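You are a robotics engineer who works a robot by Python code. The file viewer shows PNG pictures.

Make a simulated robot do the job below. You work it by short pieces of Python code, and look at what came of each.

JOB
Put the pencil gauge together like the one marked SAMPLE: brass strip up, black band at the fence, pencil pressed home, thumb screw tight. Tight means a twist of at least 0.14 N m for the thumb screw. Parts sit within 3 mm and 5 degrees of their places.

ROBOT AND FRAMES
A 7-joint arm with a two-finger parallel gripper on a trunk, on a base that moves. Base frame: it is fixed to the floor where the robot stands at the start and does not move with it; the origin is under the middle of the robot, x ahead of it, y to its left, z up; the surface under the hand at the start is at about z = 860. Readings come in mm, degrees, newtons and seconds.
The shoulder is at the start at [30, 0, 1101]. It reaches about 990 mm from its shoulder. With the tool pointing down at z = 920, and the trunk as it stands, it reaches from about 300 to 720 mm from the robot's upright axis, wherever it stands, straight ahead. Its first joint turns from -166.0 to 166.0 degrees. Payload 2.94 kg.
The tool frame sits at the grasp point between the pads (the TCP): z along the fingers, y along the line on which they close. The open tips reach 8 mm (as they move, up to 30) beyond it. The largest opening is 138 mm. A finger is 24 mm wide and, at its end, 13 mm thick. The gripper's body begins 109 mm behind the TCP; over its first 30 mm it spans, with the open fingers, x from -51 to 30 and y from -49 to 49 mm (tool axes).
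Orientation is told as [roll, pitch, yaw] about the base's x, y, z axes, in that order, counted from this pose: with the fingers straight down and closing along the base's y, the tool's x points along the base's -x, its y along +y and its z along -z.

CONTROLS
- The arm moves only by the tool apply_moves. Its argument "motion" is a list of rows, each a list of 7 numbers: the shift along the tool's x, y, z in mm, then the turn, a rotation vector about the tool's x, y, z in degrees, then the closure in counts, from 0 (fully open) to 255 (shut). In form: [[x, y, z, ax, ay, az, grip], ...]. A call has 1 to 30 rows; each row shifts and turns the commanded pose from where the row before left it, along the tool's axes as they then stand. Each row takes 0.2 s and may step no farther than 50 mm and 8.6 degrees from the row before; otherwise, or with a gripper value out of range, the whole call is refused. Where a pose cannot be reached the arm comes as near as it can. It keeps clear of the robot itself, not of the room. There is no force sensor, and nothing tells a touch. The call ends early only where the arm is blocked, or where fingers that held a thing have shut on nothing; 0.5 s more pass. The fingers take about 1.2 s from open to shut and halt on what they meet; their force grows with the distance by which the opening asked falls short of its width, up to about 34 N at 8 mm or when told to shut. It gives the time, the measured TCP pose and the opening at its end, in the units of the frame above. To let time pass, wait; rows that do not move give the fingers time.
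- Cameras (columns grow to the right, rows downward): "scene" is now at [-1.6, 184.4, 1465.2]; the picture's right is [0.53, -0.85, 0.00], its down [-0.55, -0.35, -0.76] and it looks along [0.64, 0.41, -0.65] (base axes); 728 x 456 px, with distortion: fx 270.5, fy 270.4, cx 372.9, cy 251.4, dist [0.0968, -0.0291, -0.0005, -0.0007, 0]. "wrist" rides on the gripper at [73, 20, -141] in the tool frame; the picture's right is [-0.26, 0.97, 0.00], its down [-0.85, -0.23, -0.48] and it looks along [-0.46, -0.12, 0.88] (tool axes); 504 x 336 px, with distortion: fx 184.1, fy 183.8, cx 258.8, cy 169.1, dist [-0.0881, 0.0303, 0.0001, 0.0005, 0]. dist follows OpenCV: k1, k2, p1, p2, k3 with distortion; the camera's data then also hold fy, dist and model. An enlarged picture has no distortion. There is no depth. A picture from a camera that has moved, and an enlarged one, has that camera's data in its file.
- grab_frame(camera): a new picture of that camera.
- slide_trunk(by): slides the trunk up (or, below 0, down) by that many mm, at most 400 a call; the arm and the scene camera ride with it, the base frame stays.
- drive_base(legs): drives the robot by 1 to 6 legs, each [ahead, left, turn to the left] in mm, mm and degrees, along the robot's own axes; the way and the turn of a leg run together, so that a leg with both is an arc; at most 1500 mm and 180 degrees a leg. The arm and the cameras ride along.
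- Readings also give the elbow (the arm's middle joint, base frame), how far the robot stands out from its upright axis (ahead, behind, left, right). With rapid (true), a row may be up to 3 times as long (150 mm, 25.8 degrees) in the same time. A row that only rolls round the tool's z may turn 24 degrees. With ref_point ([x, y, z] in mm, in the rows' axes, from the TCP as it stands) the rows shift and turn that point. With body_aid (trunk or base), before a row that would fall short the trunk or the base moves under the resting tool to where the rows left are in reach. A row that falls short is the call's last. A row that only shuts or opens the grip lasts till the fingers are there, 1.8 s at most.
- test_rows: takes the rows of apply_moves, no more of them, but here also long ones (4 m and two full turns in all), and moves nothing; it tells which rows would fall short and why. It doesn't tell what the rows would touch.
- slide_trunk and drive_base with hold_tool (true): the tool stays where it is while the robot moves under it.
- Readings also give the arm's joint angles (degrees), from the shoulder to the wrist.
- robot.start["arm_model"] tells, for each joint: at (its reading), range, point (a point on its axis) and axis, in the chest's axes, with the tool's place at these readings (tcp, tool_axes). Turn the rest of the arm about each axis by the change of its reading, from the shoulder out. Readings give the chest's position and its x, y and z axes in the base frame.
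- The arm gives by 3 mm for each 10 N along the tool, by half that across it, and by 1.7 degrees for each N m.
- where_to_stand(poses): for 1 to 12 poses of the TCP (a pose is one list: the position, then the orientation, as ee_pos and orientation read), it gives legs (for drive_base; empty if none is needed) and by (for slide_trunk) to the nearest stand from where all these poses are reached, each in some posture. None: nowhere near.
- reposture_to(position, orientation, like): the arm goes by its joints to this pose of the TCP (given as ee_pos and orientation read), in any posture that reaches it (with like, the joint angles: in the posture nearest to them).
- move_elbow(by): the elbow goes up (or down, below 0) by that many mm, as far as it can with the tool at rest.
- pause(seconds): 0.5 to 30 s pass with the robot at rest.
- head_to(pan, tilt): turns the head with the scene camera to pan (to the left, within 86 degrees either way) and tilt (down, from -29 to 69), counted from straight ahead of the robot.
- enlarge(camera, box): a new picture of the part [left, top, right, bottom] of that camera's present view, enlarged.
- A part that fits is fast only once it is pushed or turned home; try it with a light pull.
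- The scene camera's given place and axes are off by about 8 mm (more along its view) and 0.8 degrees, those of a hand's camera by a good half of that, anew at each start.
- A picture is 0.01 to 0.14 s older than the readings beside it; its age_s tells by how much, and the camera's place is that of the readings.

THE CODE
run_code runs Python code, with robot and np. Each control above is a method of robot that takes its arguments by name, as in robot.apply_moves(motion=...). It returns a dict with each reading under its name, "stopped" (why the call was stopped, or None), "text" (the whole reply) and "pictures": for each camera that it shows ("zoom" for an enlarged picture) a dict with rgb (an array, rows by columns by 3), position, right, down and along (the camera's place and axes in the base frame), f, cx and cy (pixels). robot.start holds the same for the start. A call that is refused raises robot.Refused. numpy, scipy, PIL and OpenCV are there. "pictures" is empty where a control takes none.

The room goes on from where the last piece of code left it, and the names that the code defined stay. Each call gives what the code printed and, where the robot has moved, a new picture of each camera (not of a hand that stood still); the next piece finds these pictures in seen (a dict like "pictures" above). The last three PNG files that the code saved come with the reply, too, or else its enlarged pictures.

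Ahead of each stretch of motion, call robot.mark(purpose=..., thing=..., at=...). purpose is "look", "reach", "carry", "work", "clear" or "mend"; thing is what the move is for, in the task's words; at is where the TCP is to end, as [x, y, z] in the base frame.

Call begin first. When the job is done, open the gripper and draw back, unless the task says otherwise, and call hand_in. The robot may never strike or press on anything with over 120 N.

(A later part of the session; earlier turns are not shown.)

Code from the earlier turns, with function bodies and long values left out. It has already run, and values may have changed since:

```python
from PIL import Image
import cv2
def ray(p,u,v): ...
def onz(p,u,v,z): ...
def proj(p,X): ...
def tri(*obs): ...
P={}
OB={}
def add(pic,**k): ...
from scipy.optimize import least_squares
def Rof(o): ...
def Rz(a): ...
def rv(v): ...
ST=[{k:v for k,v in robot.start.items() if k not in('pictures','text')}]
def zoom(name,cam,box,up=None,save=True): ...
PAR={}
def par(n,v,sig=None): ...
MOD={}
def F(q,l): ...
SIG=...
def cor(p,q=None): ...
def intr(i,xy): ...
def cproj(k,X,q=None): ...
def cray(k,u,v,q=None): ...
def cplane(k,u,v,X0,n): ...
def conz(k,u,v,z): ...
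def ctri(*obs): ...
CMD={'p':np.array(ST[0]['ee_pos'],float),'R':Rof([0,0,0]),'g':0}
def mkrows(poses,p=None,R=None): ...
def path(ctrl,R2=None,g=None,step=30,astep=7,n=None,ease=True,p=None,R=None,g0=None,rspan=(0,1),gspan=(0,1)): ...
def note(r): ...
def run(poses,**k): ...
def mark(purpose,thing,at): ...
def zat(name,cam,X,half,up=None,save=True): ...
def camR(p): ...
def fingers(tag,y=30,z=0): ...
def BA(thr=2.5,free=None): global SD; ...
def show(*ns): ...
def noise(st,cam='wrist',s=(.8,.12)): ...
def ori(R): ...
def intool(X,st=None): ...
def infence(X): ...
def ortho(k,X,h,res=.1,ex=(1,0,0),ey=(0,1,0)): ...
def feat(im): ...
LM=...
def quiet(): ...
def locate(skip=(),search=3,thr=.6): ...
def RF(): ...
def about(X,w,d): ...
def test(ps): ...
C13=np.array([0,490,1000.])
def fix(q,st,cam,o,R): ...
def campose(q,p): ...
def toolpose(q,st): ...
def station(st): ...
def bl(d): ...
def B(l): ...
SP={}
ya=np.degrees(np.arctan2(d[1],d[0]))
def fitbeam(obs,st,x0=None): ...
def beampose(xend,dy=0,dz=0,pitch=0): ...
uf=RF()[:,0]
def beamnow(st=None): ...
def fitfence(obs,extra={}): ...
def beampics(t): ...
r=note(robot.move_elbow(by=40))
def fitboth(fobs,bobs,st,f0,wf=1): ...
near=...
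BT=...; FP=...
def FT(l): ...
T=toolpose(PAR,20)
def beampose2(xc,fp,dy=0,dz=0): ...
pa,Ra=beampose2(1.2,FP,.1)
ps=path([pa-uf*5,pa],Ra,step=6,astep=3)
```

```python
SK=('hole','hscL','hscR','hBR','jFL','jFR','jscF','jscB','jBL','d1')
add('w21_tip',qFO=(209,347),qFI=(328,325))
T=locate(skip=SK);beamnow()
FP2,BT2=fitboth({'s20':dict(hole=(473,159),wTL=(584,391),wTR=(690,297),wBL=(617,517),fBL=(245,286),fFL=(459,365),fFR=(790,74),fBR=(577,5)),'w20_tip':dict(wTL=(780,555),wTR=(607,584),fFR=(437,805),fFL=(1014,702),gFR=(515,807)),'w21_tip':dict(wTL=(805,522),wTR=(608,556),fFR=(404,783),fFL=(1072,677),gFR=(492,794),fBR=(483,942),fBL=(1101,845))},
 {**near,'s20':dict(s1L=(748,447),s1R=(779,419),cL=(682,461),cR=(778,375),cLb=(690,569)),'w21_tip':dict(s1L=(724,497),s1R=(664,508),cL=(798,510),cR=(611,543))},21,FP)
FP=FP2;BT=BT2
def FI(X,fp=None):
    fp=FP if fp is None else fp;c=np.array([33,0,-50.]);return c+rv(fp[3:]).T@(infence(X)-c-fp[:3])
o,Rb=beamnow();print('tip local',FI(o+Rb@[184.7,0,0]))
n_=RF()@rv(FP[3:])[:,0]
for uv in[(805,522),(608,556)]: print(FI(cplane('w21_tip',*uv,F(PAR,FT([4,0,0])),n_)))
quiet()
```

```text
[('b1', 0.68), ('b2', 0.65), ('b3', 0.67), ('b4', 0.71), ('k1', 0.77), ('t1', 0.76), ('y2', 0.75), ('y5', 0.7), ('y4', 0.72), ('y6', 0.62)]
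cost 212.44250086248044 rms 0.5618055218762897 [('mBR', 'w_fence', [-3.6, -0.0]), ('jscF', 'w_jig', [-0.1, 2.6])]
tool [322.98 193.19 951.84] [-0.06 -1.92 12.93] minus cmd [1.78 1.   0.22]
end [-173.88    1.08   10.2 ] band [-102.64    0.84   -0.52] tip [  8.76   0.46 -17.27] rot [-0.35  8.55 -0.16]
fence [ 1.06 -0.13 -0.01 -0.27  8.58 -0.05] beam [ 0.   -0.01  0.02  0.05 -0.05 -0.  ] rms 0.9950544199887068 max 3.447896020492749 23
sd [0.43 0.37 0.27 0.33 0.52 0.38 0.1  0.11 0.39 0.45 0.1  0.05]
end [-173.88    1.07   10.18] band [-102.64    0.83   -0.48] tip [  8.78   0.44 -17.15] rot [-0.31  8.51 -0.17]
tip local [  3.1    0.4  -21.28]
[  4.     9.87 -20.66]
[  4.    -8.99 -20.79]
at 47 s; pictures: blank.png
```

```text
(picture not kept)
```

```python
def sync():
    T=toolpose(PAR,len(ST)-1);CMD.update(p=T[0].copy(),R=Rof(ori(T[1])))
sync()
ax=RF()@rv(FP[3:]);p0=CMD['p'].copy();R=CMD['R']
ps=[(p0+ax@d,R,255) for d in([.7,-.15,0],[2,-.25,0],[3.5,-.25,0],[5.2,-.25,0],[7,-.25,0])]
mark('carry','beam with the brass strip',ps[-1][0])
run(ps)
zoom('w22_tip','wrist',[245,205,335,268])
T=locate(skip=SK);o,Rb=beamnow();print('tip local',FI(o+Rb@[184.7,0,0]))
```

```text
st 22 t 47.9 pos [330.1, 195.2, 950.6] [-0.1, -2.1, 13.0] gap 17.9 | cmd [329.78 194.53 950.8 ] [-0.06 -1.92 12.93] stopped None 
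   joints [31.8, 18.6, -13.7, 114.1, 8.2, 46.9, -63.9] chest [-17.6, 491.1, 1102.0] base [-17.0, 491.1, -0.2]
[('b1', 0.68), ('b2', 0.64), ('b3', 0.67), ('b4', 0.7), ('k1', 0.73), ('t1', 0.76), ('y2', 0.74), ('y5', 0.69), ('y4', 0.71), ('y6', 0.61)]
cost 220.8845432185019 rms 0.5654144220438192 [('mBR', 'w_fence', [-3.6, -0.0]), ('jscF', 'w_jig', [-0.1, 2.6])]
tool [329.06 194.03 951.5 ] [-0.11 -1.99 13.03] minus cmd [-0.72 -0.49  0.71]
end [-167.76    0.42    9.79] band [-96.51   0.28  -0.79] tip [ 14.92   0.06 -17.34] rot [-0.37  8.44 -0.09]
tip local [  9.2    0.02 -20.55]
at 48 s; pictures: scene, wrist, w22_tip.png
```

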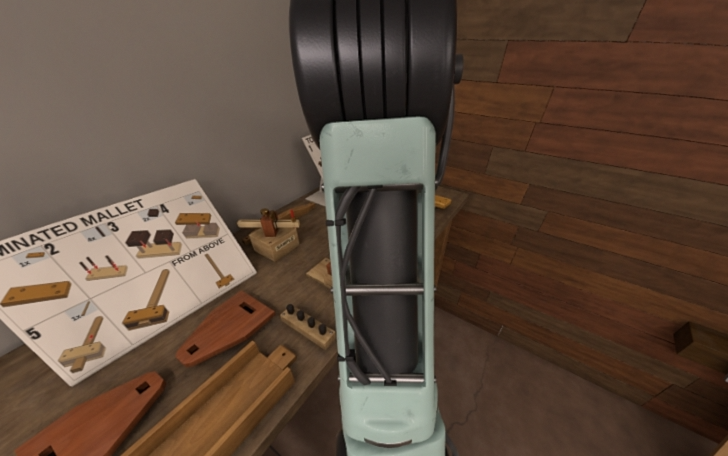

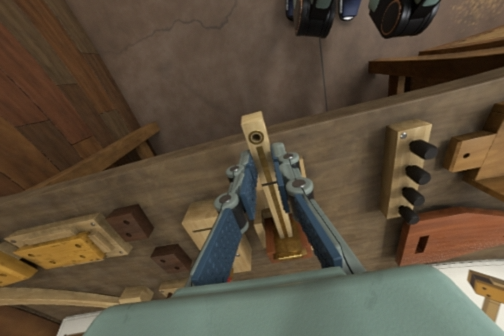

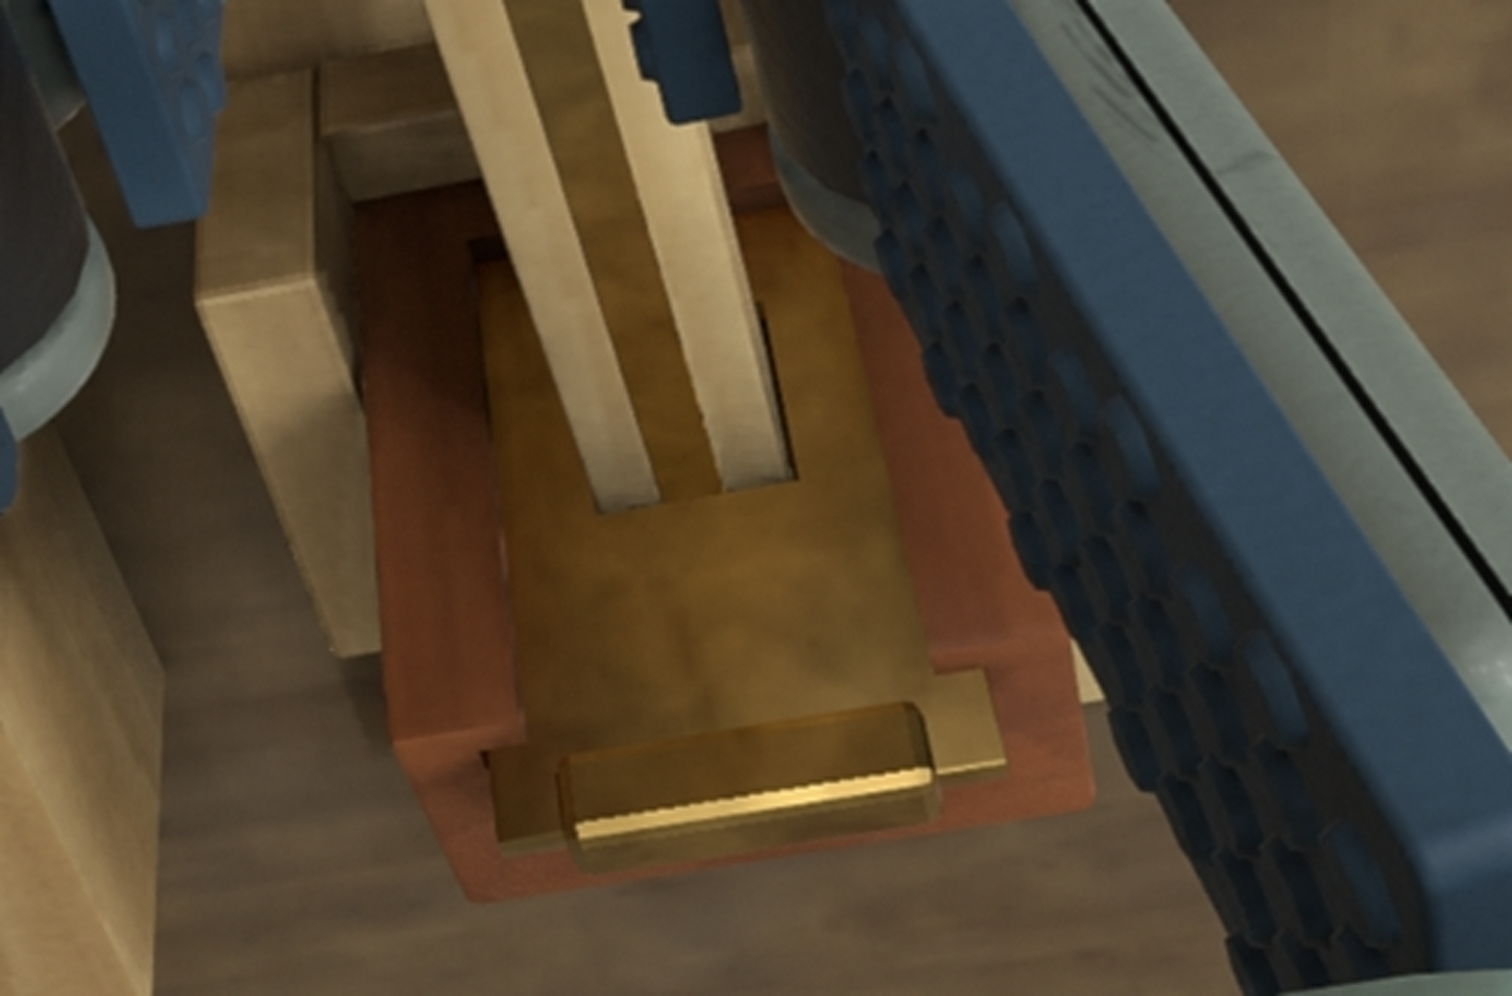

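```python
ps=[(*beampose2(x,FP,.1,.2),255) for x in(12,16,21,27,33,39,45,50)]
F0=np.array([0,.1,0,0,0,0.])
for s,x in zip((.05,.15,.3,.45,.6,.75,.87,.95,1),(53,54,54,54,54,54,54,54,54)):
    ps.append((*beampose2(x,FP*(1-s)+F0*s,.1,.2-.4*s),255))
print(np.array(mkrows(ps)))
mark('carry','beam with the brass strip',ps[-1][0])
run(ps)
zoom('w23','wrist',[185,105,385,240])
zat('w23_tip','wrist',F(PAR,[5,0,-20]),75)
T=locate(skip=SK);o,Rb=beamnow()
```

```text
[[ -1.96  -0.35  -0.01  -0.05   0.08  -0.11 255.  ]
 [ -3.93   0.01   0.72   0.     0.     0.   255.  ]
 [ -4.92   0.01   0.91   0.     0.     0.   255.  ]
 [ -5.9    0.01   1.09   0.     0.     0.   255.  ]
 [ -5.9    0.01   1.09   0.     0.     0.   255.  ]
 [ -5.9    0.01   1.09   0.     0.     0.   255.  ]
 [ -5.9    0.01   1.09   0.     0.     0.   255.  ]
 [ -4.92   0.01   0.91   0.     0.     0.   255.  ]
 [ -2.41  -0.     1.41  -0.02  -0.43  -0.   255.  ]
 [  0.08  -0.02   1.91  -0.03  -0.86  -0.   255.  ]
 [  1.59  -0.03   2.6   -0.05  -1.29  -0.01 255.  ]
 [  1.59  -0.03   2.59  -0.05  -1.29  -0.01 255.  ]
 [  1.59  -0.03   2.59  -0.05  -1.29  -0.01 255.  ]
 [  1.58  -0.03   2.59  -0.05  -1.29  -0.01 255.  ]
 [  1.27  -0.02   2.06  -0.04  -1.03  -0.01 255.  ]
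 [  0.85  -0.02   1.37  -0.02  -0.69  -0.   255.  ]
 [  0.53  -0.01   0.86  -0.02  -0.43  -0.   255.  ]]
st 23 t 51.7 pos [363.4, 202.8, 927.1] [0.1, -10.6, 13.1] gap 17.9 | cmd [363.6  201.94 926.41] [  0.29 -10.43  13.07] stopped None 
   joints [37.3, 21.1, -8.1, 115.8, 19.1, 39.3, -72.9] chest [-17.8, 491.0, 1102.0] base [-17.0, 491.1, -0.2]
[('b1', 0.69), ('b2', 0.64), ('b3', 0.67), ('b4', 0.7), ('k1', 0.74), ('y2', 0.75), ('y5', 0.68), ('y4', 0.71)]
cost 225.15558819475078 rms 0.5636385704694505 [('mBR', 'w_fence', [-3.6, -0.0]), ('jscF', 'w_jig', [-0.1, 2.6])]
tool [363.18 201.04 927.23] [  0.09 -10.58  13.15] minus cmd [-0.42 -0.9   0.82]
end [-131.29   -0.66  -20.78] band [-59.24  -0.6  -20.6 ] tip [ 53.43  -0.52 -20.31] rot [-0.19 -0.15  0.05]
at 52 s; pictures: scene, wrist, w23.png, w23_tip.png
```

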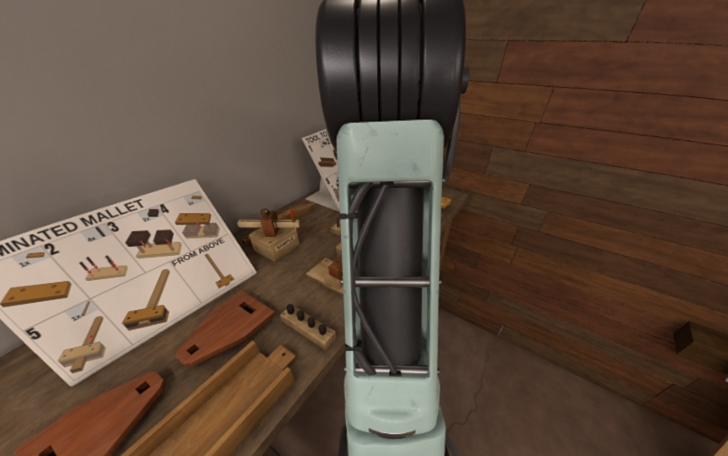

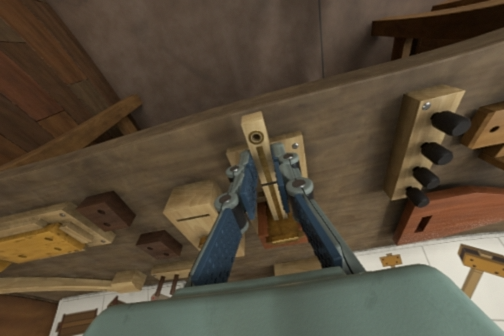

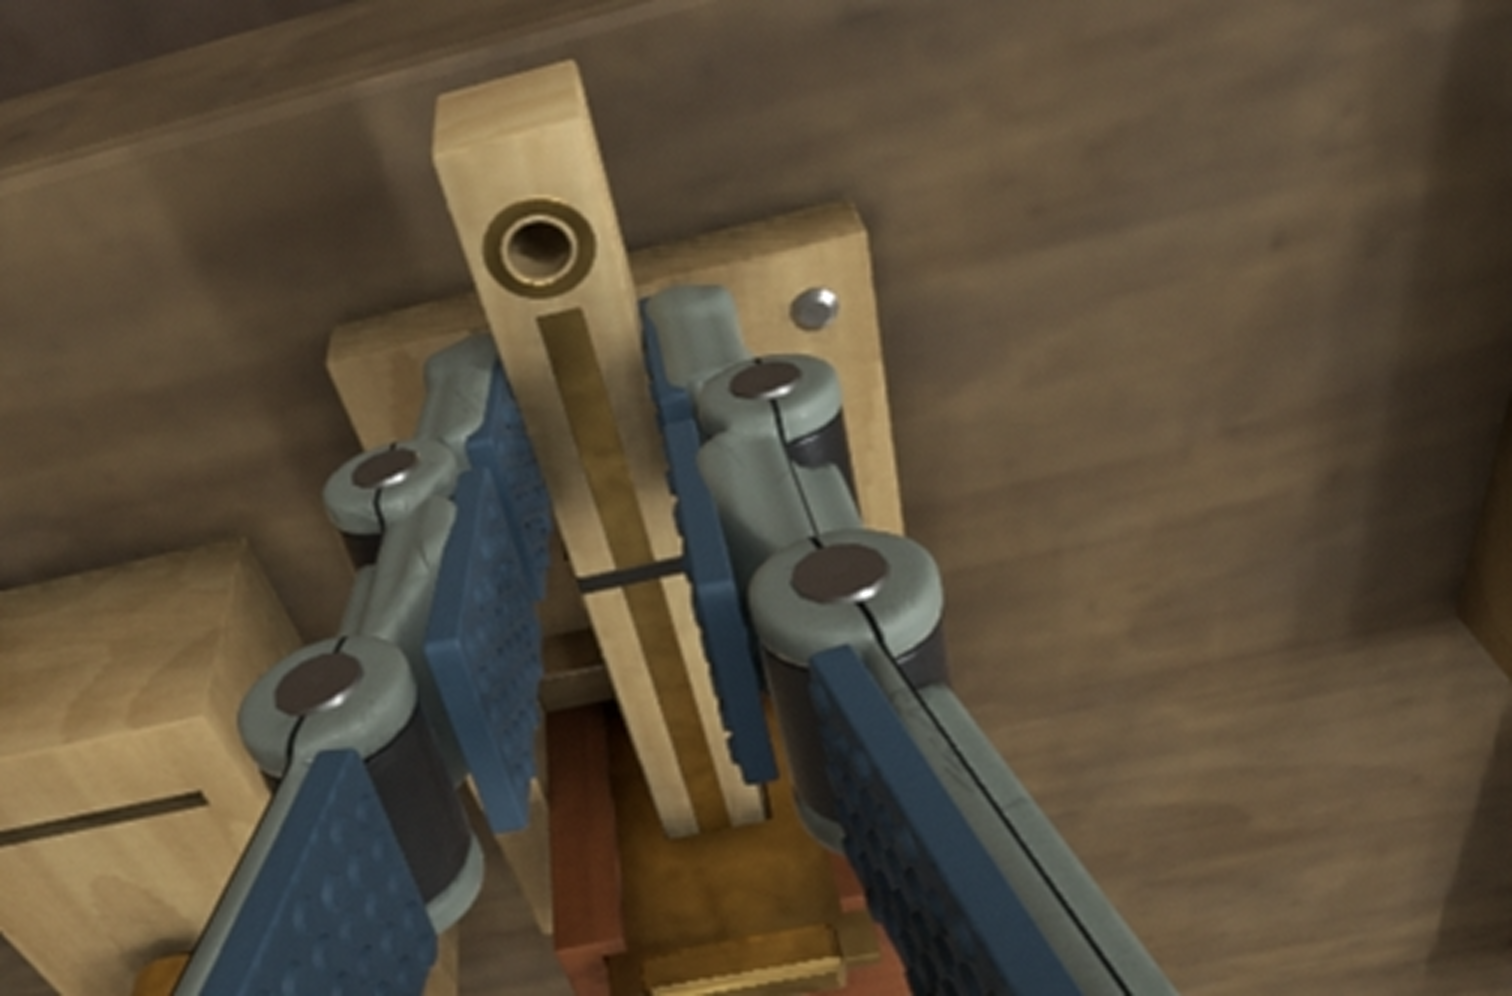

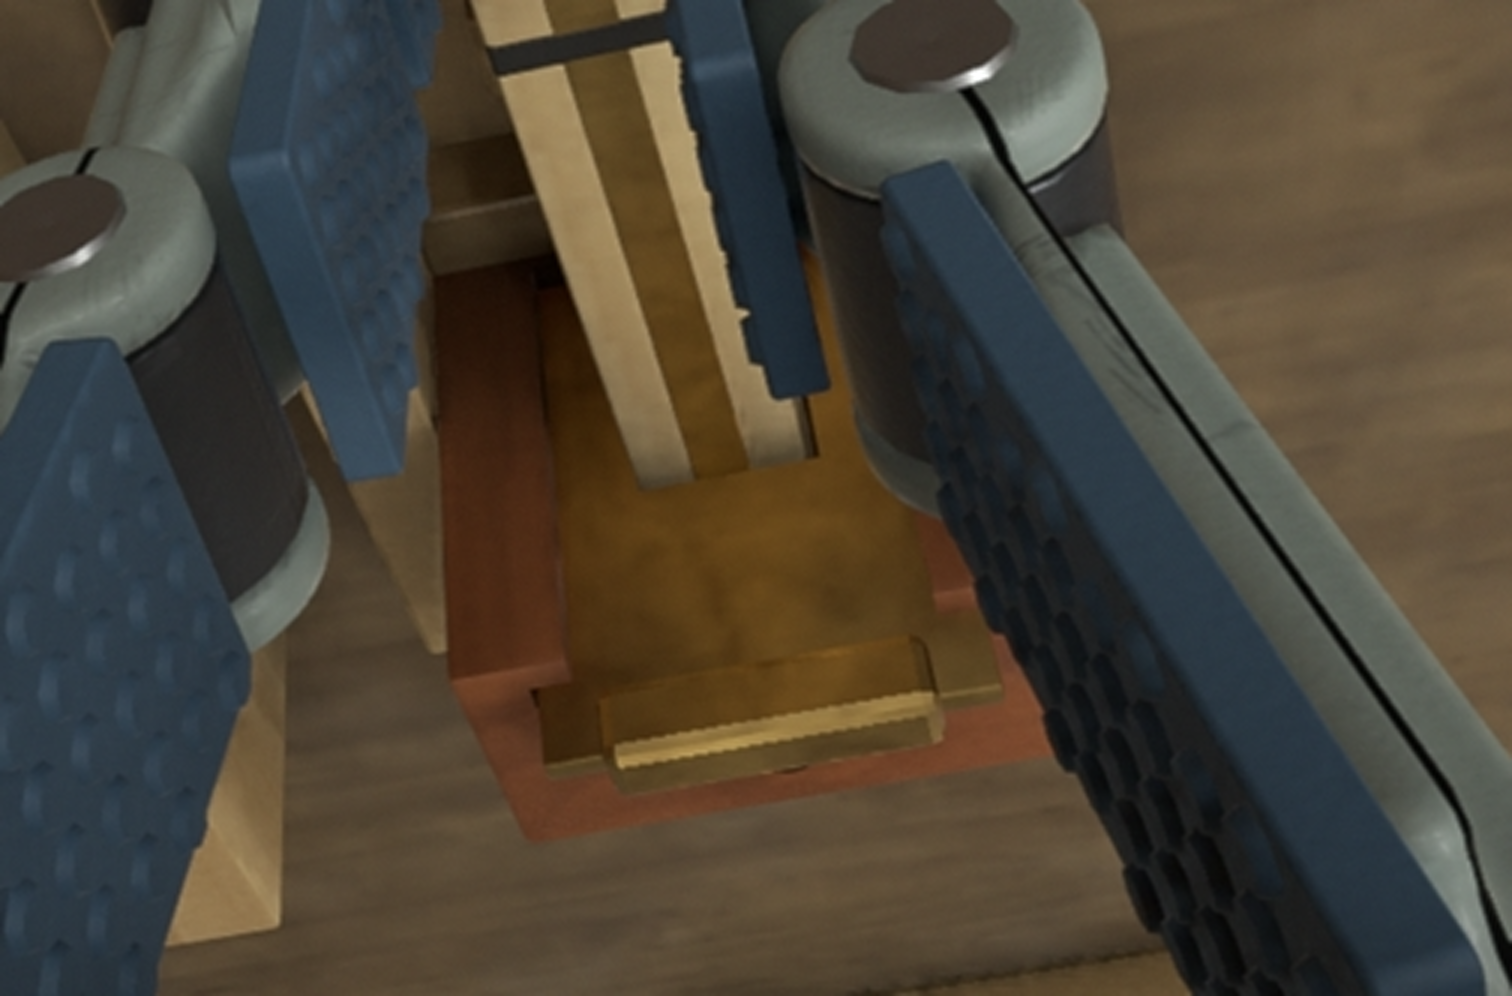

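```python
add('w23',jscF=(815,309),slFL=(203,791));add('w23_tip',hBL=(282,929))
BA(free=['nwrist23']);beamnow()
fitfence({'w23_tip':dict(wTL=(820,457),wTR=(640,492),fFR=(449,681),gFR=(528,691),fBR=(530,845))})
T=toolpose(PAR,23)
for s in(1,-1): print('fingertip',infence(T[0]+T[1]@[12*s,9,28.7]))
```

```text
cost 227.16340676857612 rms 0.5655340020312831 [('mBR', 'w_fence', [-3.6, -0.0]), ('jscF', 'w_jig', [-0.1, 2.6])]
end [-131.29   -0.7   -20.75] band [-59.24  -0.64 -20.59] tip [ 53.43  -0.55 -20.36] rot [-0.19 -0.12  0.05]
fence shift/turn [ 0.85  0.36 -0.2   1.15 -0.16  0.47] rms 0.8350863038844086
fingertip [-96.66   8.31 -36.92]
fingertip [-73.06   8.27 -32.53]
at 52 s; pictures: none, as the robot has not moved
```

```python
tg=CMD['p']+RF()@[59,.5,-.3]
mark('carry','beam with the brass strip',tg)
run(path([tg],step=7))
zoom('w24','wrist',[185,105,385,240])
zat('w24_tip','wrist',F(PAR,[5,0,-15]),55)
zat('s24','scene',F(PAR,[0,0,-25]),110)
T=locate(skip=SK);o,Rb=beamnow()
```

```text
st 24 t 54.1 pos [418.4, 216.4, 927.6] [0.2, -10.5, 13.1] gap 17.9 | cmd [420.92 215.96 926.11] [  0.29 -10.43  13.07] stopped None 
   joints [31.8, 25.2, -7.5, 109.1, 17.7, 40.8, -65.0] chest [-17.6, 491.0, 1102.0] base [-17.0, 491.1, -0.2]
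[('b1', 0.64), ('b4', 0.64), ('y2', 0.7), ('y4', 0.64)]
cost 230.8916289595607 rms 0.5659406320198486 [('mBR', 'w_fence', [-3.6, -0.0]), ('jscF', 'w_jig', [-0.1, 2.6])]
tool [419.17 215.61 927.47] [  0.13 -10.43  13.16] minus cmd [-1.74 -0.35  1.36]
end [-73.48   0.68 -20.44] band [ -1.44   0.76 -20.44] tip [111.22   0.88 -20.45] rot [-0.15  0.    0.06]
at 54 s; pictures: scene, wrist, w24.png, w24_tip.png, s24.png
```

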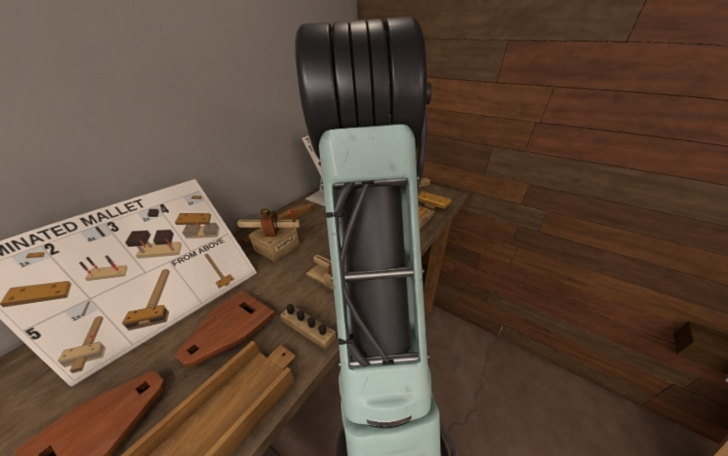

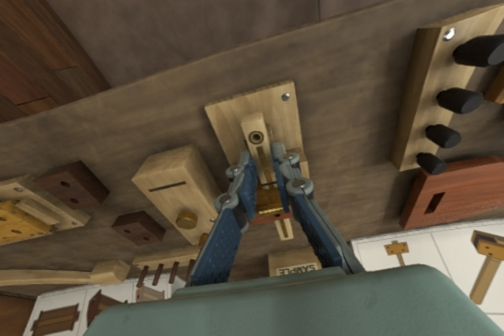

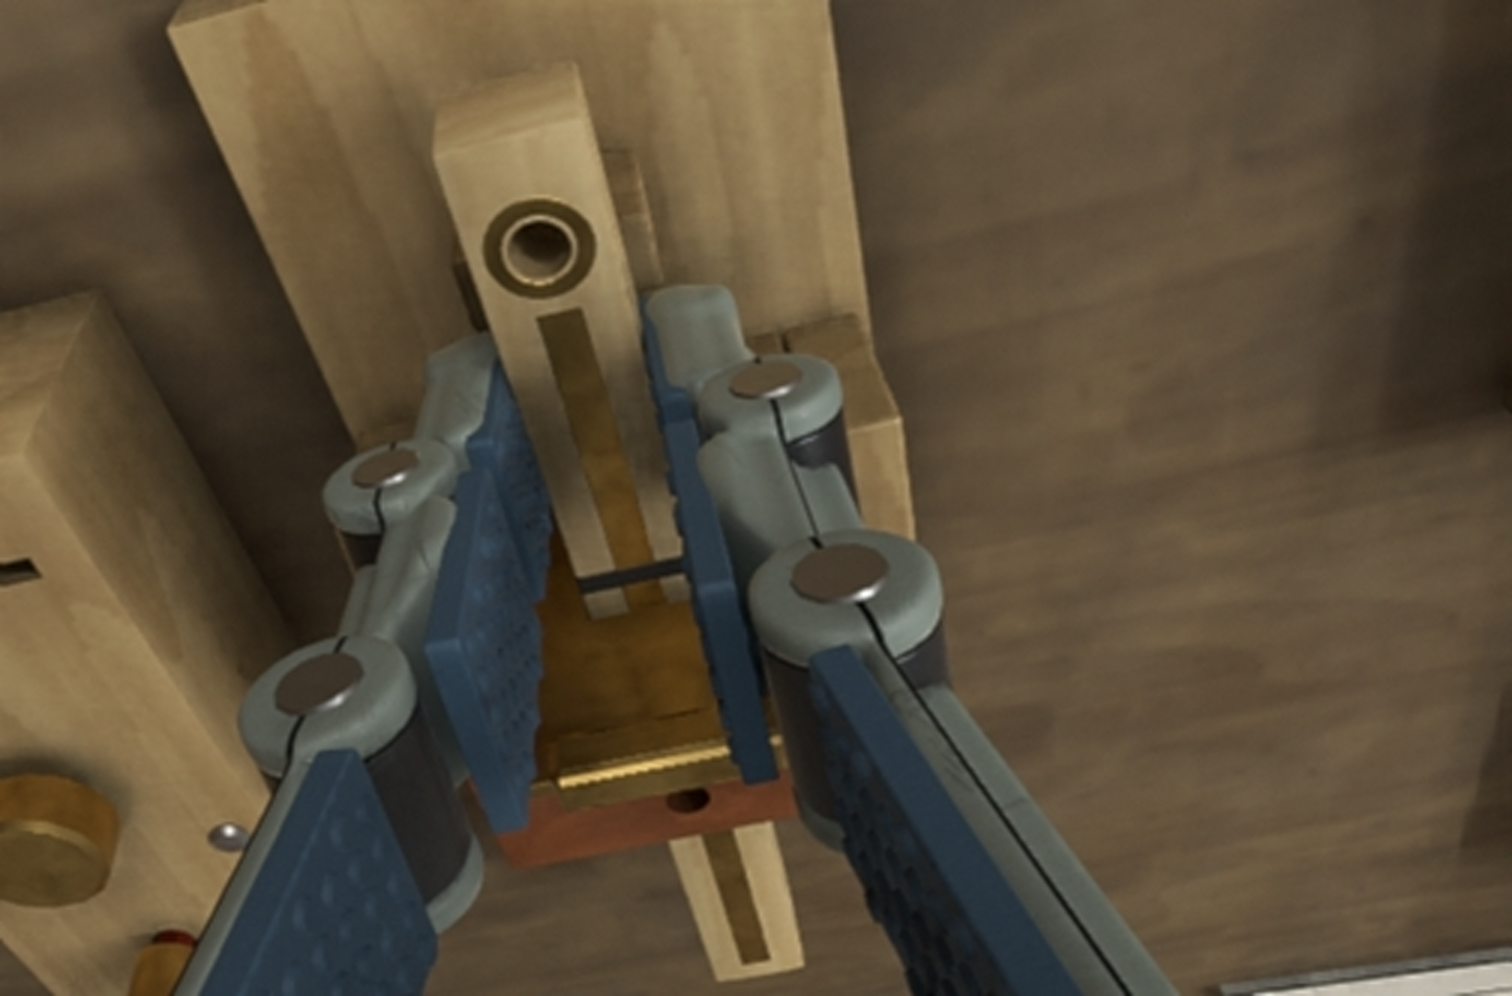

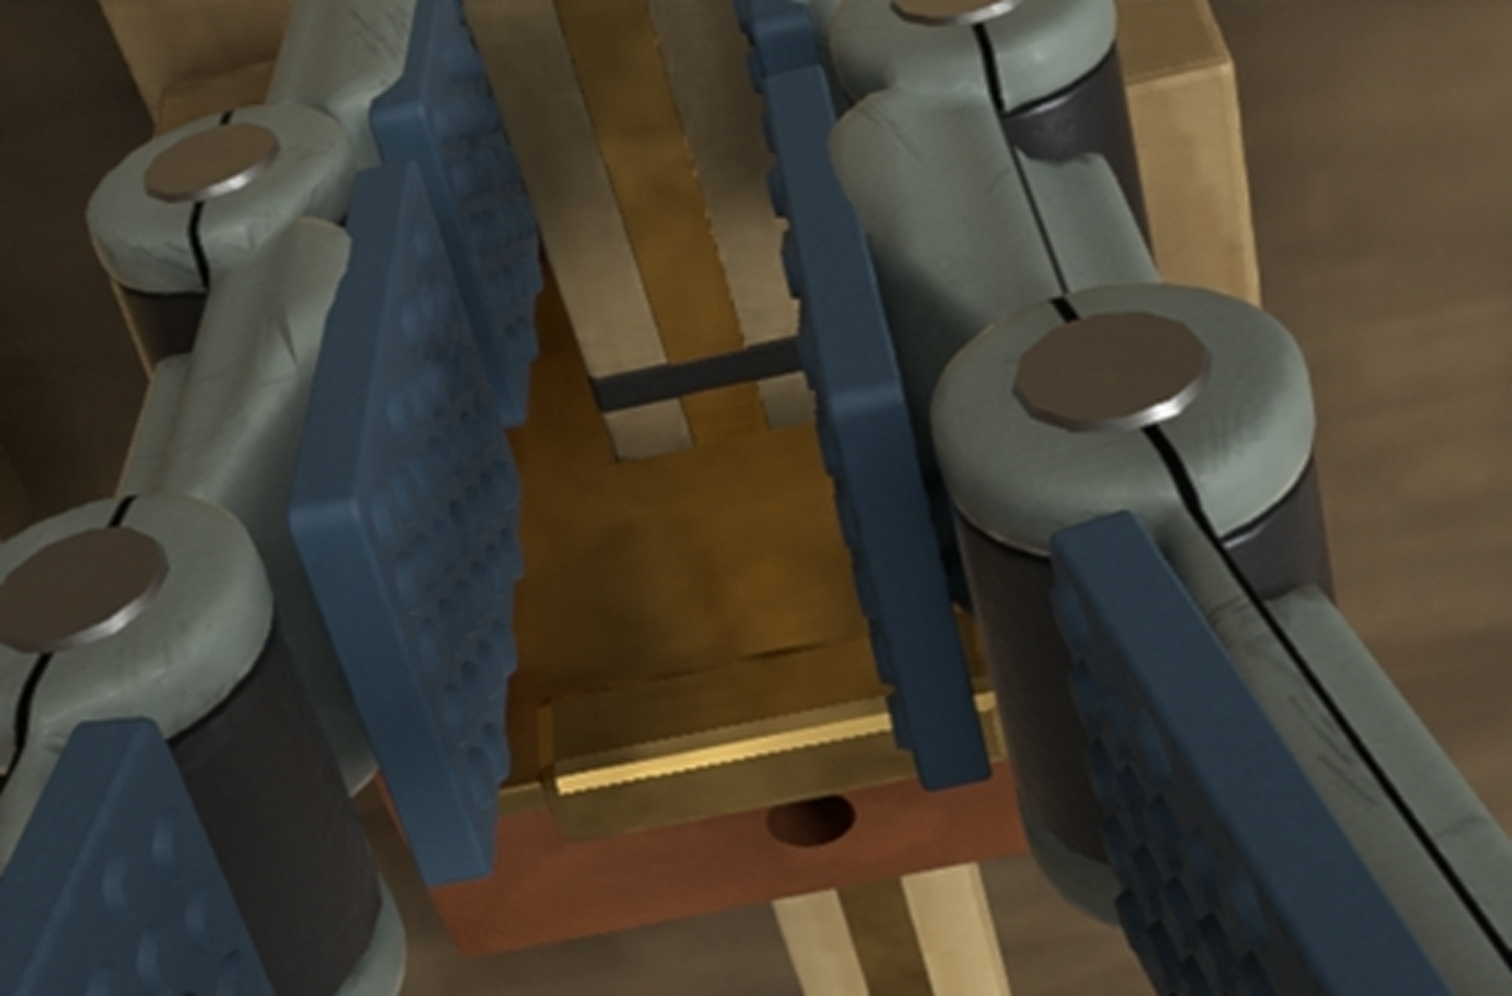

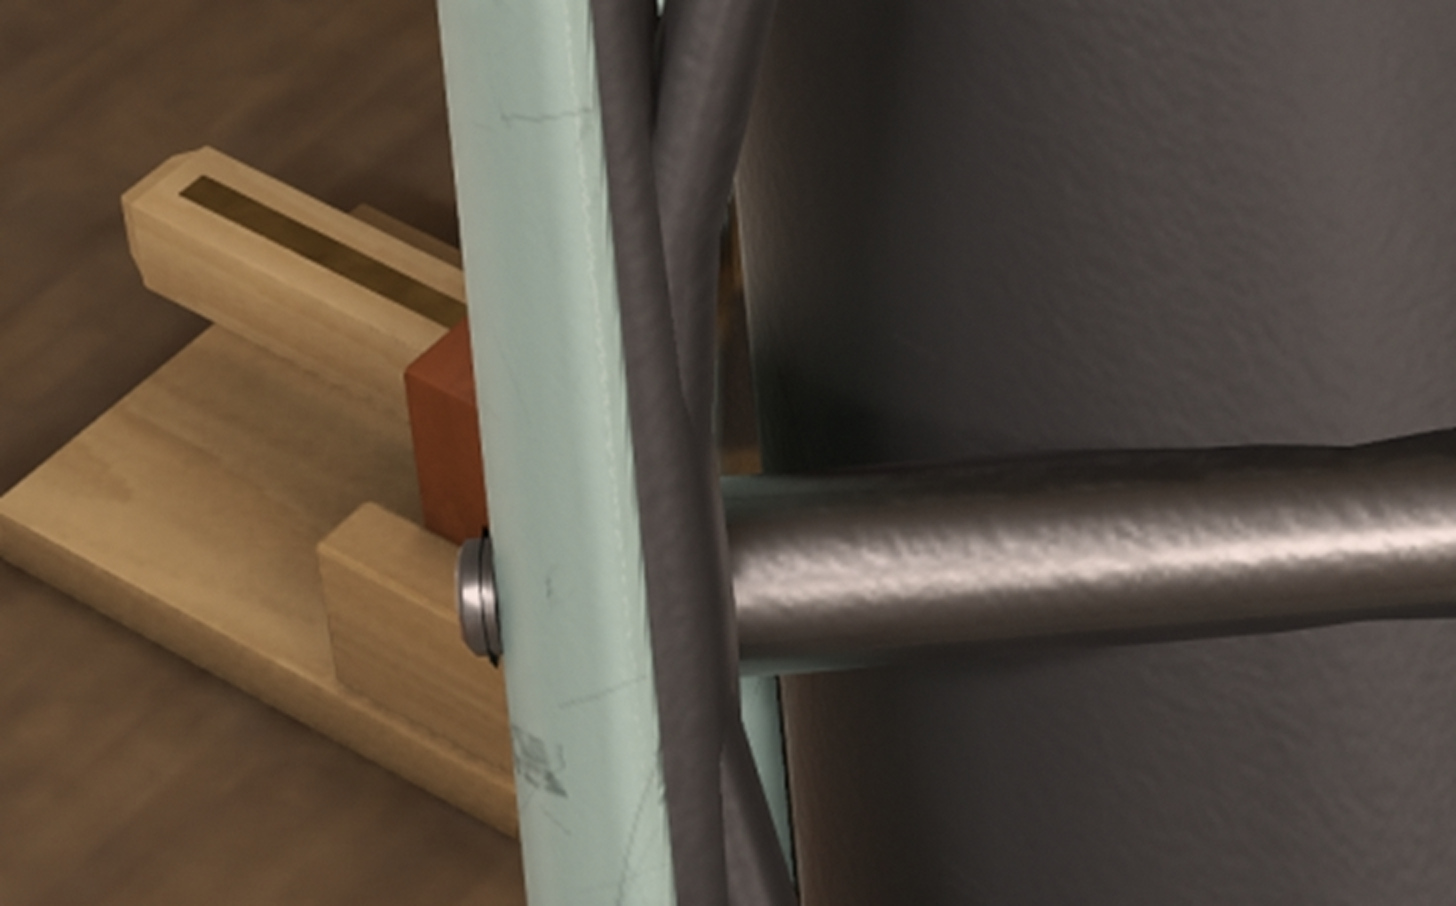

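```python
add('w24',jFR=(195,31),hscL=(229,836),lFO=(902,416));add('w24_tip',lFO=(1233,61))
T=locate(skip=('hole','hscR','hBR','jscB','jBL','d1'));o,Rb=beamnow()
zb=(o+Rb@[72,0,0])[2]
for n,uv in dict(b0=(667,364),b1=(681,397),pl=(694,446)).items(): print(n,infence(conz('w24_tip',*uv,zb)))
print('hole',infence(conz('w24_tip',811,820,PAR['fence'][2])))
fitfence({'w24_tip':dict(wTR=(615,462),hole=(811,820),fBR=(465,958)),'s24':dict(fBL=(403,371))})
# sample, on its beam-top plane
Rs=Rz(ya);os=(SP['FLt']+SP['FRt'])/2
for k,pts in {'s_sample':[(709,471),(698,459),(800,452),(789,440),(949,731),(1047,706)],'s14_sample':[(939,517),(921,503),(1001,494),(985,483),(1336,787),(1403,761)]}.items():
    print([(Rs.T@(conz(k,*uv,os[2]-21.1)-os))[0].round(1) for uv in pts])
quiet()
```

```text
[('jscF', 0.69), ('jFL', 0.84), ('jFR', 0.74), ('b1', 0.65), ('b2', 0.6), ('b4', 0.64), ('y2', 0.69), ('y4', 0.64)]
cost 268.8996533341427 rms 0.8040443814025576 [('mBR', 'w_fence', [-3.6, -0.0]), ('jscF', 'w_jig', [-0.1, 2.6]), ('jFR', 'w24', [-18.3, -1.1])]
tool [419.18 215.82 927.65] [  0.15 -10.45  13.12] minus cmd [-1.73 -0.14  1.54]
end [-73.41   0.91 -20.28] band [ -1.37   0.95 -20.25] tip [111.28   1.02 -20.2 ] rot [-0.14 -0.02  0.03]
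b0 [ -4.84  -2.14 -20.25]
b1 [ -1.28  -1.89 -20.25]
pl [  3.99  -2.08 -20.25]
hole [24.53  0.49  0.  ]
fence shift/turn [ 0.2   0.36 -1.17  0.    2.22 -0.5 ] rms 0.2981551039998465
[np.float64(-4.2), np.float64(-0.8), np.float64(-3.7), np.float64(-0.3), np.float64(-73.3), np.float64(-72.2)]
[np.float64(-4.5), np.float64(-0.8), np.float64(-3.9), np.float64(-0.8), np.float64(-73.0), np.float64(-72.7)]
at 54 s; pictures: blank.png
```

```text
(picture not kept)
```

```python
OB['jFR'].pop('w24')
p0=CMD['p'].copy();R=CMD['R'];tg=p0+RF()@[1.2,-.2,-.9]
mark('carry','beam with the brass strip',tg)
run([((p0+tg)/2,R,255),(tg,R,255),(tg,R,255),(tg,R,255),(tg,R,203)])
zoom('w25','wrist',[185,105,385,240],save=False)
zat('w25_tip','wrist',F(PAR,[5,0,-15]),55)
T=locate(skip=('hole','hscR','hBR','jscB','jBL','d1','jFR'));o,Rb=beamnow()
print(P['s24']['position'],P['s14']['position'],ST[-1]['elbow'],[ST[i]['elbow'] for i in(1,2,6,11,12)])
```

```text
st 25 t 55.4 pos [420.9, 216.7, 926.4] [0.2, -10.7, 13.2] gap 28.0 | cmd [422.13 216.04 925.21] [  0.29 -10.43  13.07] stopped None 
   joints [31.9, 25.3, -7.3, 109.1, 18.0, 40.6, -65.3] chest [-17.7, 491.1, 1102.0] base [-17.0, 491.1, -0.2]
[('jscF', 0.69), ('jFL', 0.85), ('b1', 0.63), ('b2', 0.61), ('b4', 0.63), ('y2', 0.7), ('y4', 0.64)]
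cost 246.93048649025675 rms 0.5820079179126186 [('mBR', 'w_fence', [-3.6, -0.0]), ('jscF', 'w_jig', [-0.1, 2.6])]
tool [420.38 216.08 926.77] [  0.13 -10.64  13.17] minus cmd [-1.75  0.04  1.56]
end [-72.14   0.84 -21.29] band [ -0.1    0.94 -21.03] tip [112.56   1.1  -20.62] rot [-0.16 -0.21  0.08]
[ -27.7  563.7 1465.4] [ -17.2  675.2 1465.2] [163.6, 389.3, 1414.3] [[147.2, 55.5, 1438.6], [163.3, 58.7, 1430.2], [160.3, 93.5, 1423.6], [182.6, 107.2, 1411.3], [196.7, 113.2, 1404.4]]
at 55 s; pictures: scene, wrist, w25_tip.png
```

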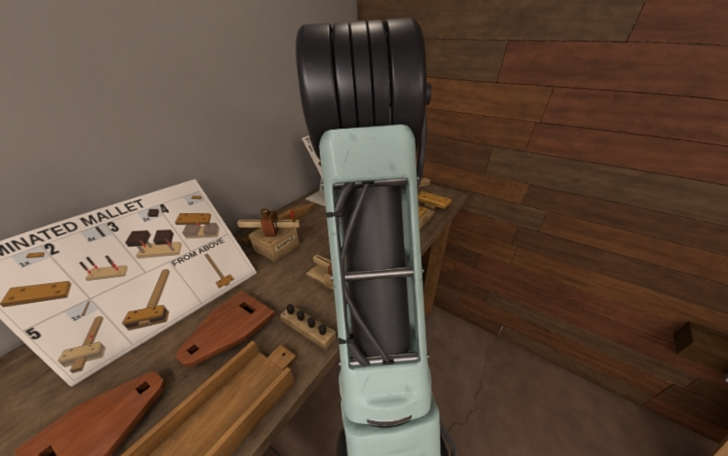

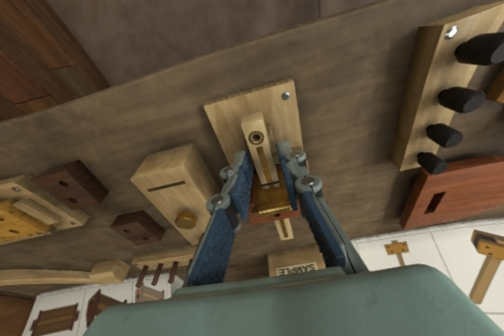

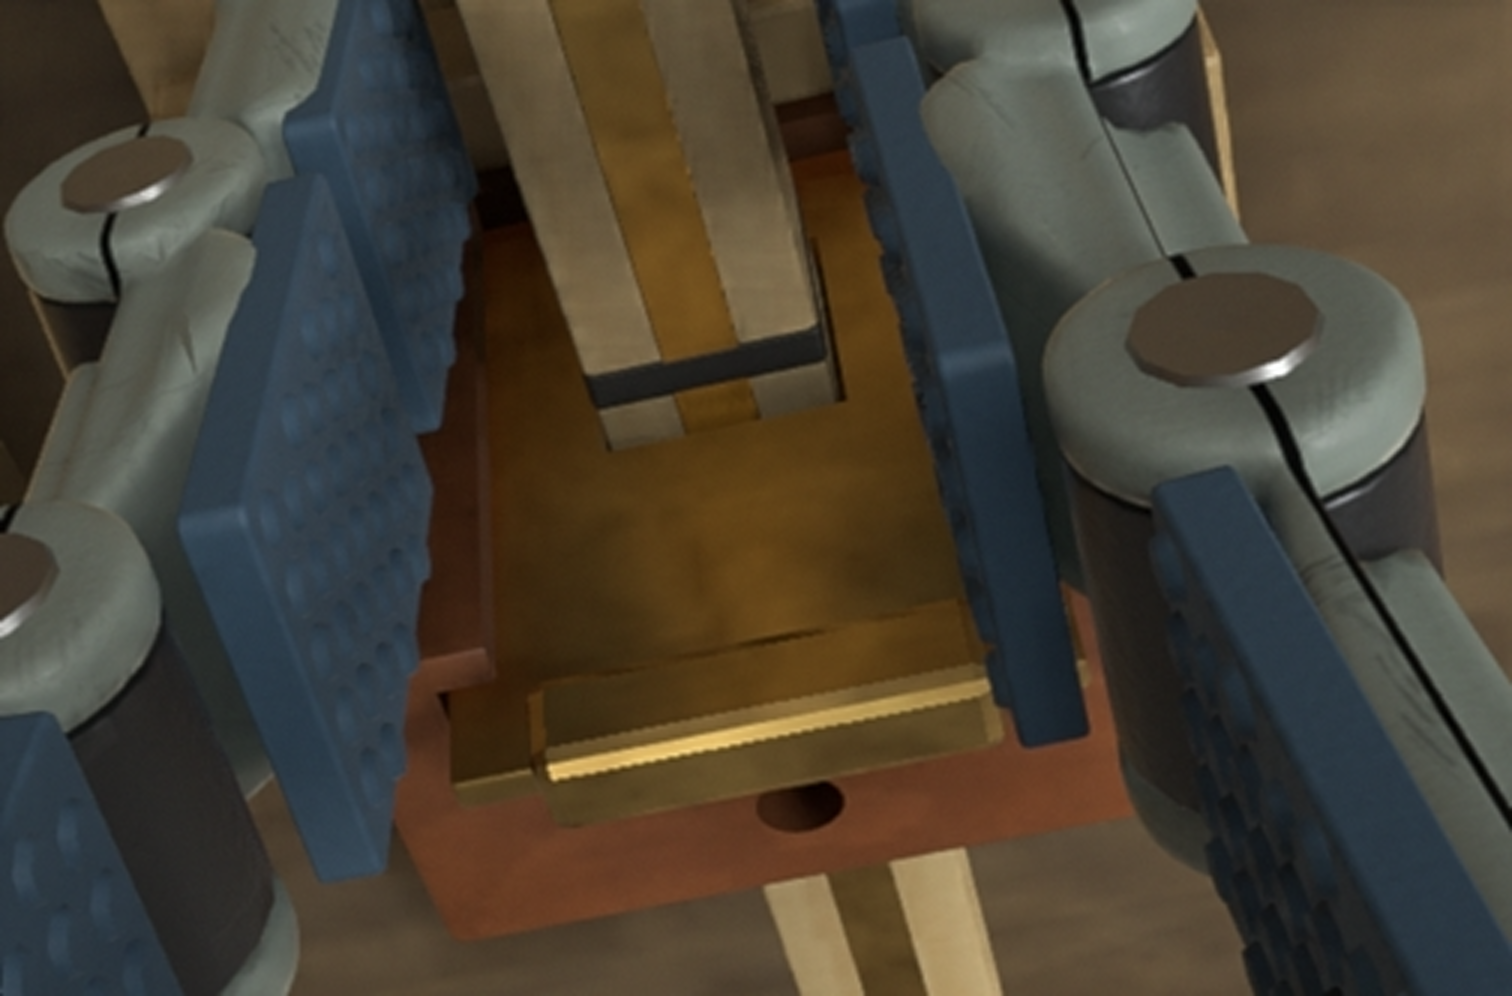

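```python
zb=PAR['fence'][2]-21.4
for n,uv in dict(b0=(662,361),b1=(675,394),pl=(684,435)).items(): print(n,infence(conz('w25_tip',*uv,zb)))
print('hole',infence(conz('w25_tip',801,805,PAR['fence'][2])))
pt=PAR['pentop'];print(pt,PAR['knob'],PAR['hBL'])
H=np.array([conz('w4_hold',*uv,pt[2]) for uv in[(1332,631),(1367,645),(1408,616),(1409,578),(1375,565),(1334,593)]]);c=H.mean(0);print(c,np.degrees(np.arctan2(*(H-c)[:,1::-1].T)),np.linalg.norm(H-c,axis=1))
print('ferrule top',ctri(('s_hold',741,191),('w4_hold',1237,528),('w_hold',878,828),('s20b',629,80)))
def overlay(k,curves,name=None,crop=None,up=1):
    im=P[k]['rgb'].copy()
    if up!=1: im=cv2.resize(im,None,fx=up,fy=up,interpolation=cv2.INTER_CUBIC)
    for C in curves: cv2.polylines(im,[(((cproj(k,C)+.5)*up-.5)*16).round().astype(np.int32)],False,(0,255,255),1,cv2.LINE_AA,4)
    if crop: im=im[crop[1]*up:crop[3]*up,crop[0]*up:crop[2]*up]
    if name: Image.fromarray(im).save(name+'.png')
    return im
def circ(c,r,a=np.array([0,0,1.])):
    t=np.linspace(0,2*np.pi,60)[:,None];e1=np.cross([0,1,0],a);e1/=np.linalg.norm(e1);e2=np.cross(a,e1);return c+r*(np.cos(t)*e1+np.sin(t)*e2)
ft=ctri(('s_hold',741,191),('w4_hold',1237,528),('w_hold',878,828),('s20b',629,80))[0];a=(c-ft)/np.linalg.norm(c-ft);print(np.degrees(a))
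cs=[circ(c,4,a),circ(ft,7.3,a),circ(ft,4,a),circ(ft-16*a,7.3,a)]
A=overlay('w4_hold',cs,crop=(1060,390,1440,680),up=2);B_=overlay('s_hold',cs,crop=(620,40,860,330),up=2);C_=overlay('w_hold',cs,crop=(770,690,990,980),up=2)
Image.fromarray(np.hstack([A,B_,C_])).save('pen.png')
```

```text
b0 [ -2.98  -2.19 -21.4 ]
b1 [  0.64  -2.01 -21.4 ]
pl [  5.09  -2.3  -21.4 ]
hole [24.39  0.52  0.  ]
[550.73 132.47 949.53] [501.84 121.54 920.11] [562.48 168.43 905.49]
[550.58 132.34 949.53] [-139.35  -79.29  -17.32   42.24  100.05  161.51] [3.76 3.97 3.88 3.7  3.85 3.85]
ferrule top (array([550.11, 132.43, 925.5 ]), [0.2, 0.08, 0.08, 0.06])
[ 1.1  -0.22 57.28]
at 55 s; pictures: pen.png
```

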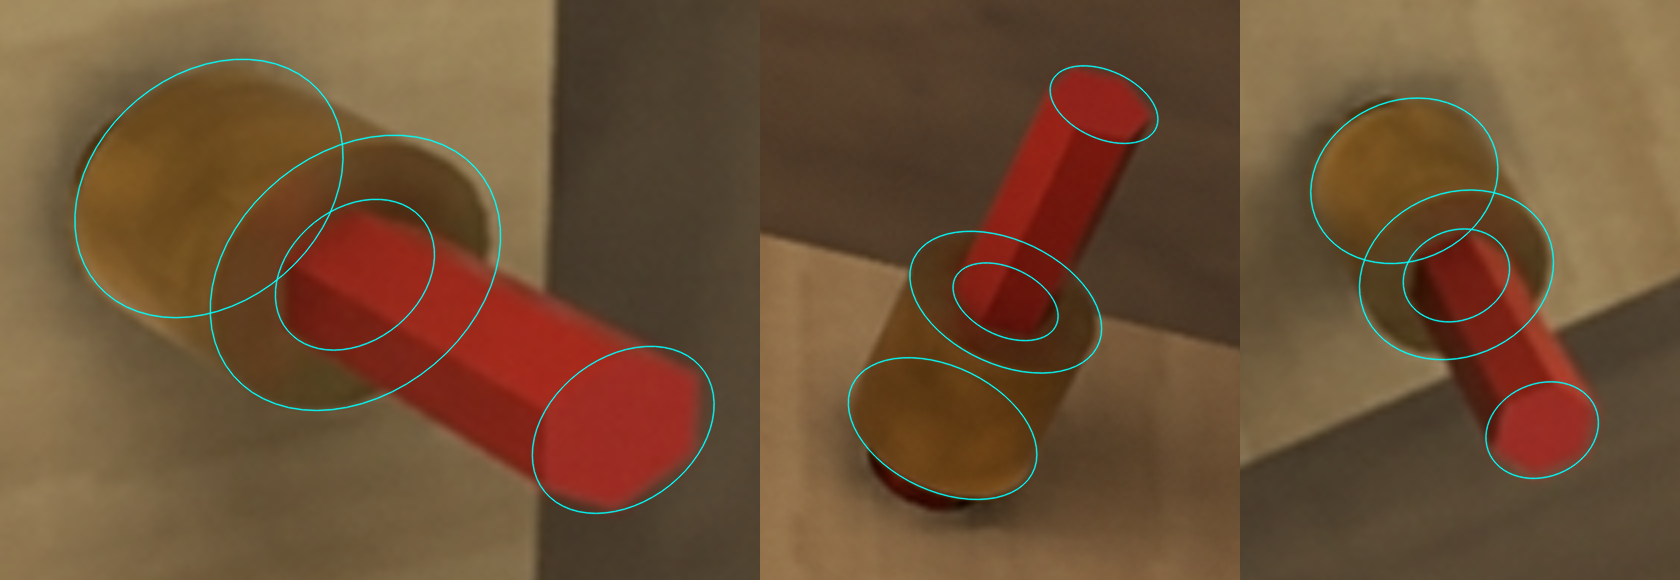

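```python
show2=lambda *ns:[print(n,PAR[n]) for n in ns]
show2('tipN2','tipN1','odo')
sync();p0=CMD['p'].copy();R=CMD['R']
a=[(p0+[0,0,z]-uf*z*.1,R,203) for z in(6,20,40)];p1=a[-1][0]
Rp=Rof([0,0,-78.6]);tg=np.array([548,133,1005.])
ps=a+path([p1+[0,0,60],[470,185,1020],tg],Rp,208,p=p1,step=30,astep=8.4,rspan=(.1,1),ease=False)
msg=test(ps);print(len(ps),msg);assert 'every row' in msg
mark('reach','pencil',tg)
run(ps)
print(test([(CMD['p'],CMD['R'],208)]))
r=robot.drive_base(legs=[[15,-380,0]],hold_tool=True);note(r)
mark('look','pencil',tg)
note(robot.head_to(pan=15,tilt=42));
```

```text
tipN2 [11.95  4.4  27.02]
tipN1 [11.94 15.34 28.49]
odo [-0.6  -1.13  0.65  0.06  0.04  0.07]
16 every row is in reach
st 26 t 59.1 pos [547.7, 131.6, 1003.8] [0.1, 0.1, -78.9] gap 25.0 | cmd [ 548.  133. 1005.] [  0.    0.  -78.6] stopped None 
   joints [21.8, 51.2, -26.5, 52.3, 20.8, 80.5, 35.4] chest [-18.0, 491.1, 1102.0] base [-17.0, 491.1, -0.2]
every row is in reach
st 27 t 67.2 pos [546.9, 133.1, 1003.0] [0.2, 0.1, -78.6] gap 25.0 | cmd [ 548.  133. 1005.] [  0.    0.  -78.6] stopped None 
   joints [-22.1, 29.6, -26.6, 89.7, 14.5, 63.9, 70.1] chest [-6.0, 111.8, 1101.9] base [-3.8, 114.2, -0.7]
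st 28 t 68.9 pos [546.9, 132.7, 1003.0] [0.2, 0.1, -78.6] gap 25.0 | cmd [ 548.  133. 1005.] [  0.    0.  -78.6] stopped None 
   joints [-22.0, 29.6, -26.7, 89.7, 14.5, 63.9, 70.1] chest [-6.1, 111.7, 1101.9] base [-3.8, 114.2, -0.7]
at 69 s; pictures: scene, wrist
```

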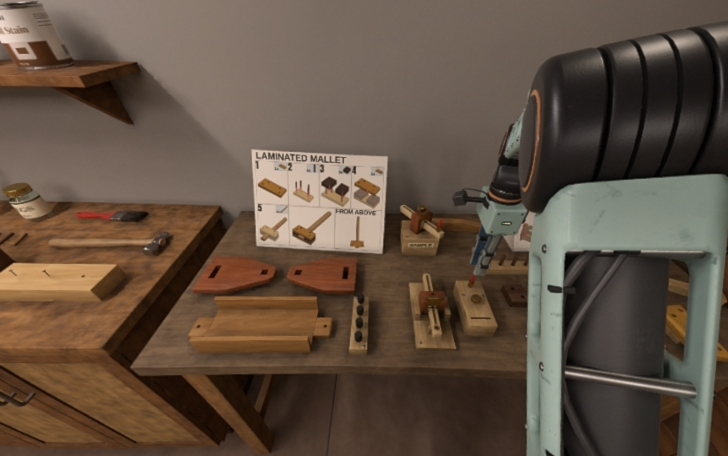

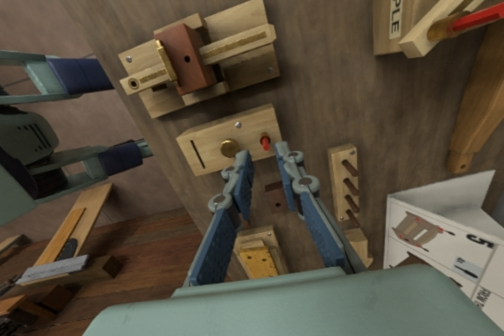

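```python
par('odo2',[0]*6,[5,5,1,.1,.1,.5])
def fix(q,st,cam,o,R):
    k=f'n{cam}{st}'
    if k in q: o=o+q[k][:3];R=rv(q[k][3:])@R
    if st>=27: C=np.array([0,110,1000.]);Q=rv(q['odo2'][3:]);o=C+Q@(o-C)+q['odo2'][:3];R=Q@R
    elif st>=13: Q=rv(q['odo'][3:]);o=C13+Q@(o-C13)+q['odo'][:3];R=Q@R
    if cam=='scene' and st>=28: o=o+q['head2'][:3];R=rv(q['head2'][3:])@R
    return o,R
par('head2',[0]*6,[1,1,1,.1,.1,.1])
zoom('w28_g','wrist',[112,5,285,125]);zoom('w28_p','wrist',[205,105,305,175]);zoom('s28','scene',[402,262,510,352])
```

```text
at 69 s; pictures: w28_g.png, w28_p.png, s28.png
```

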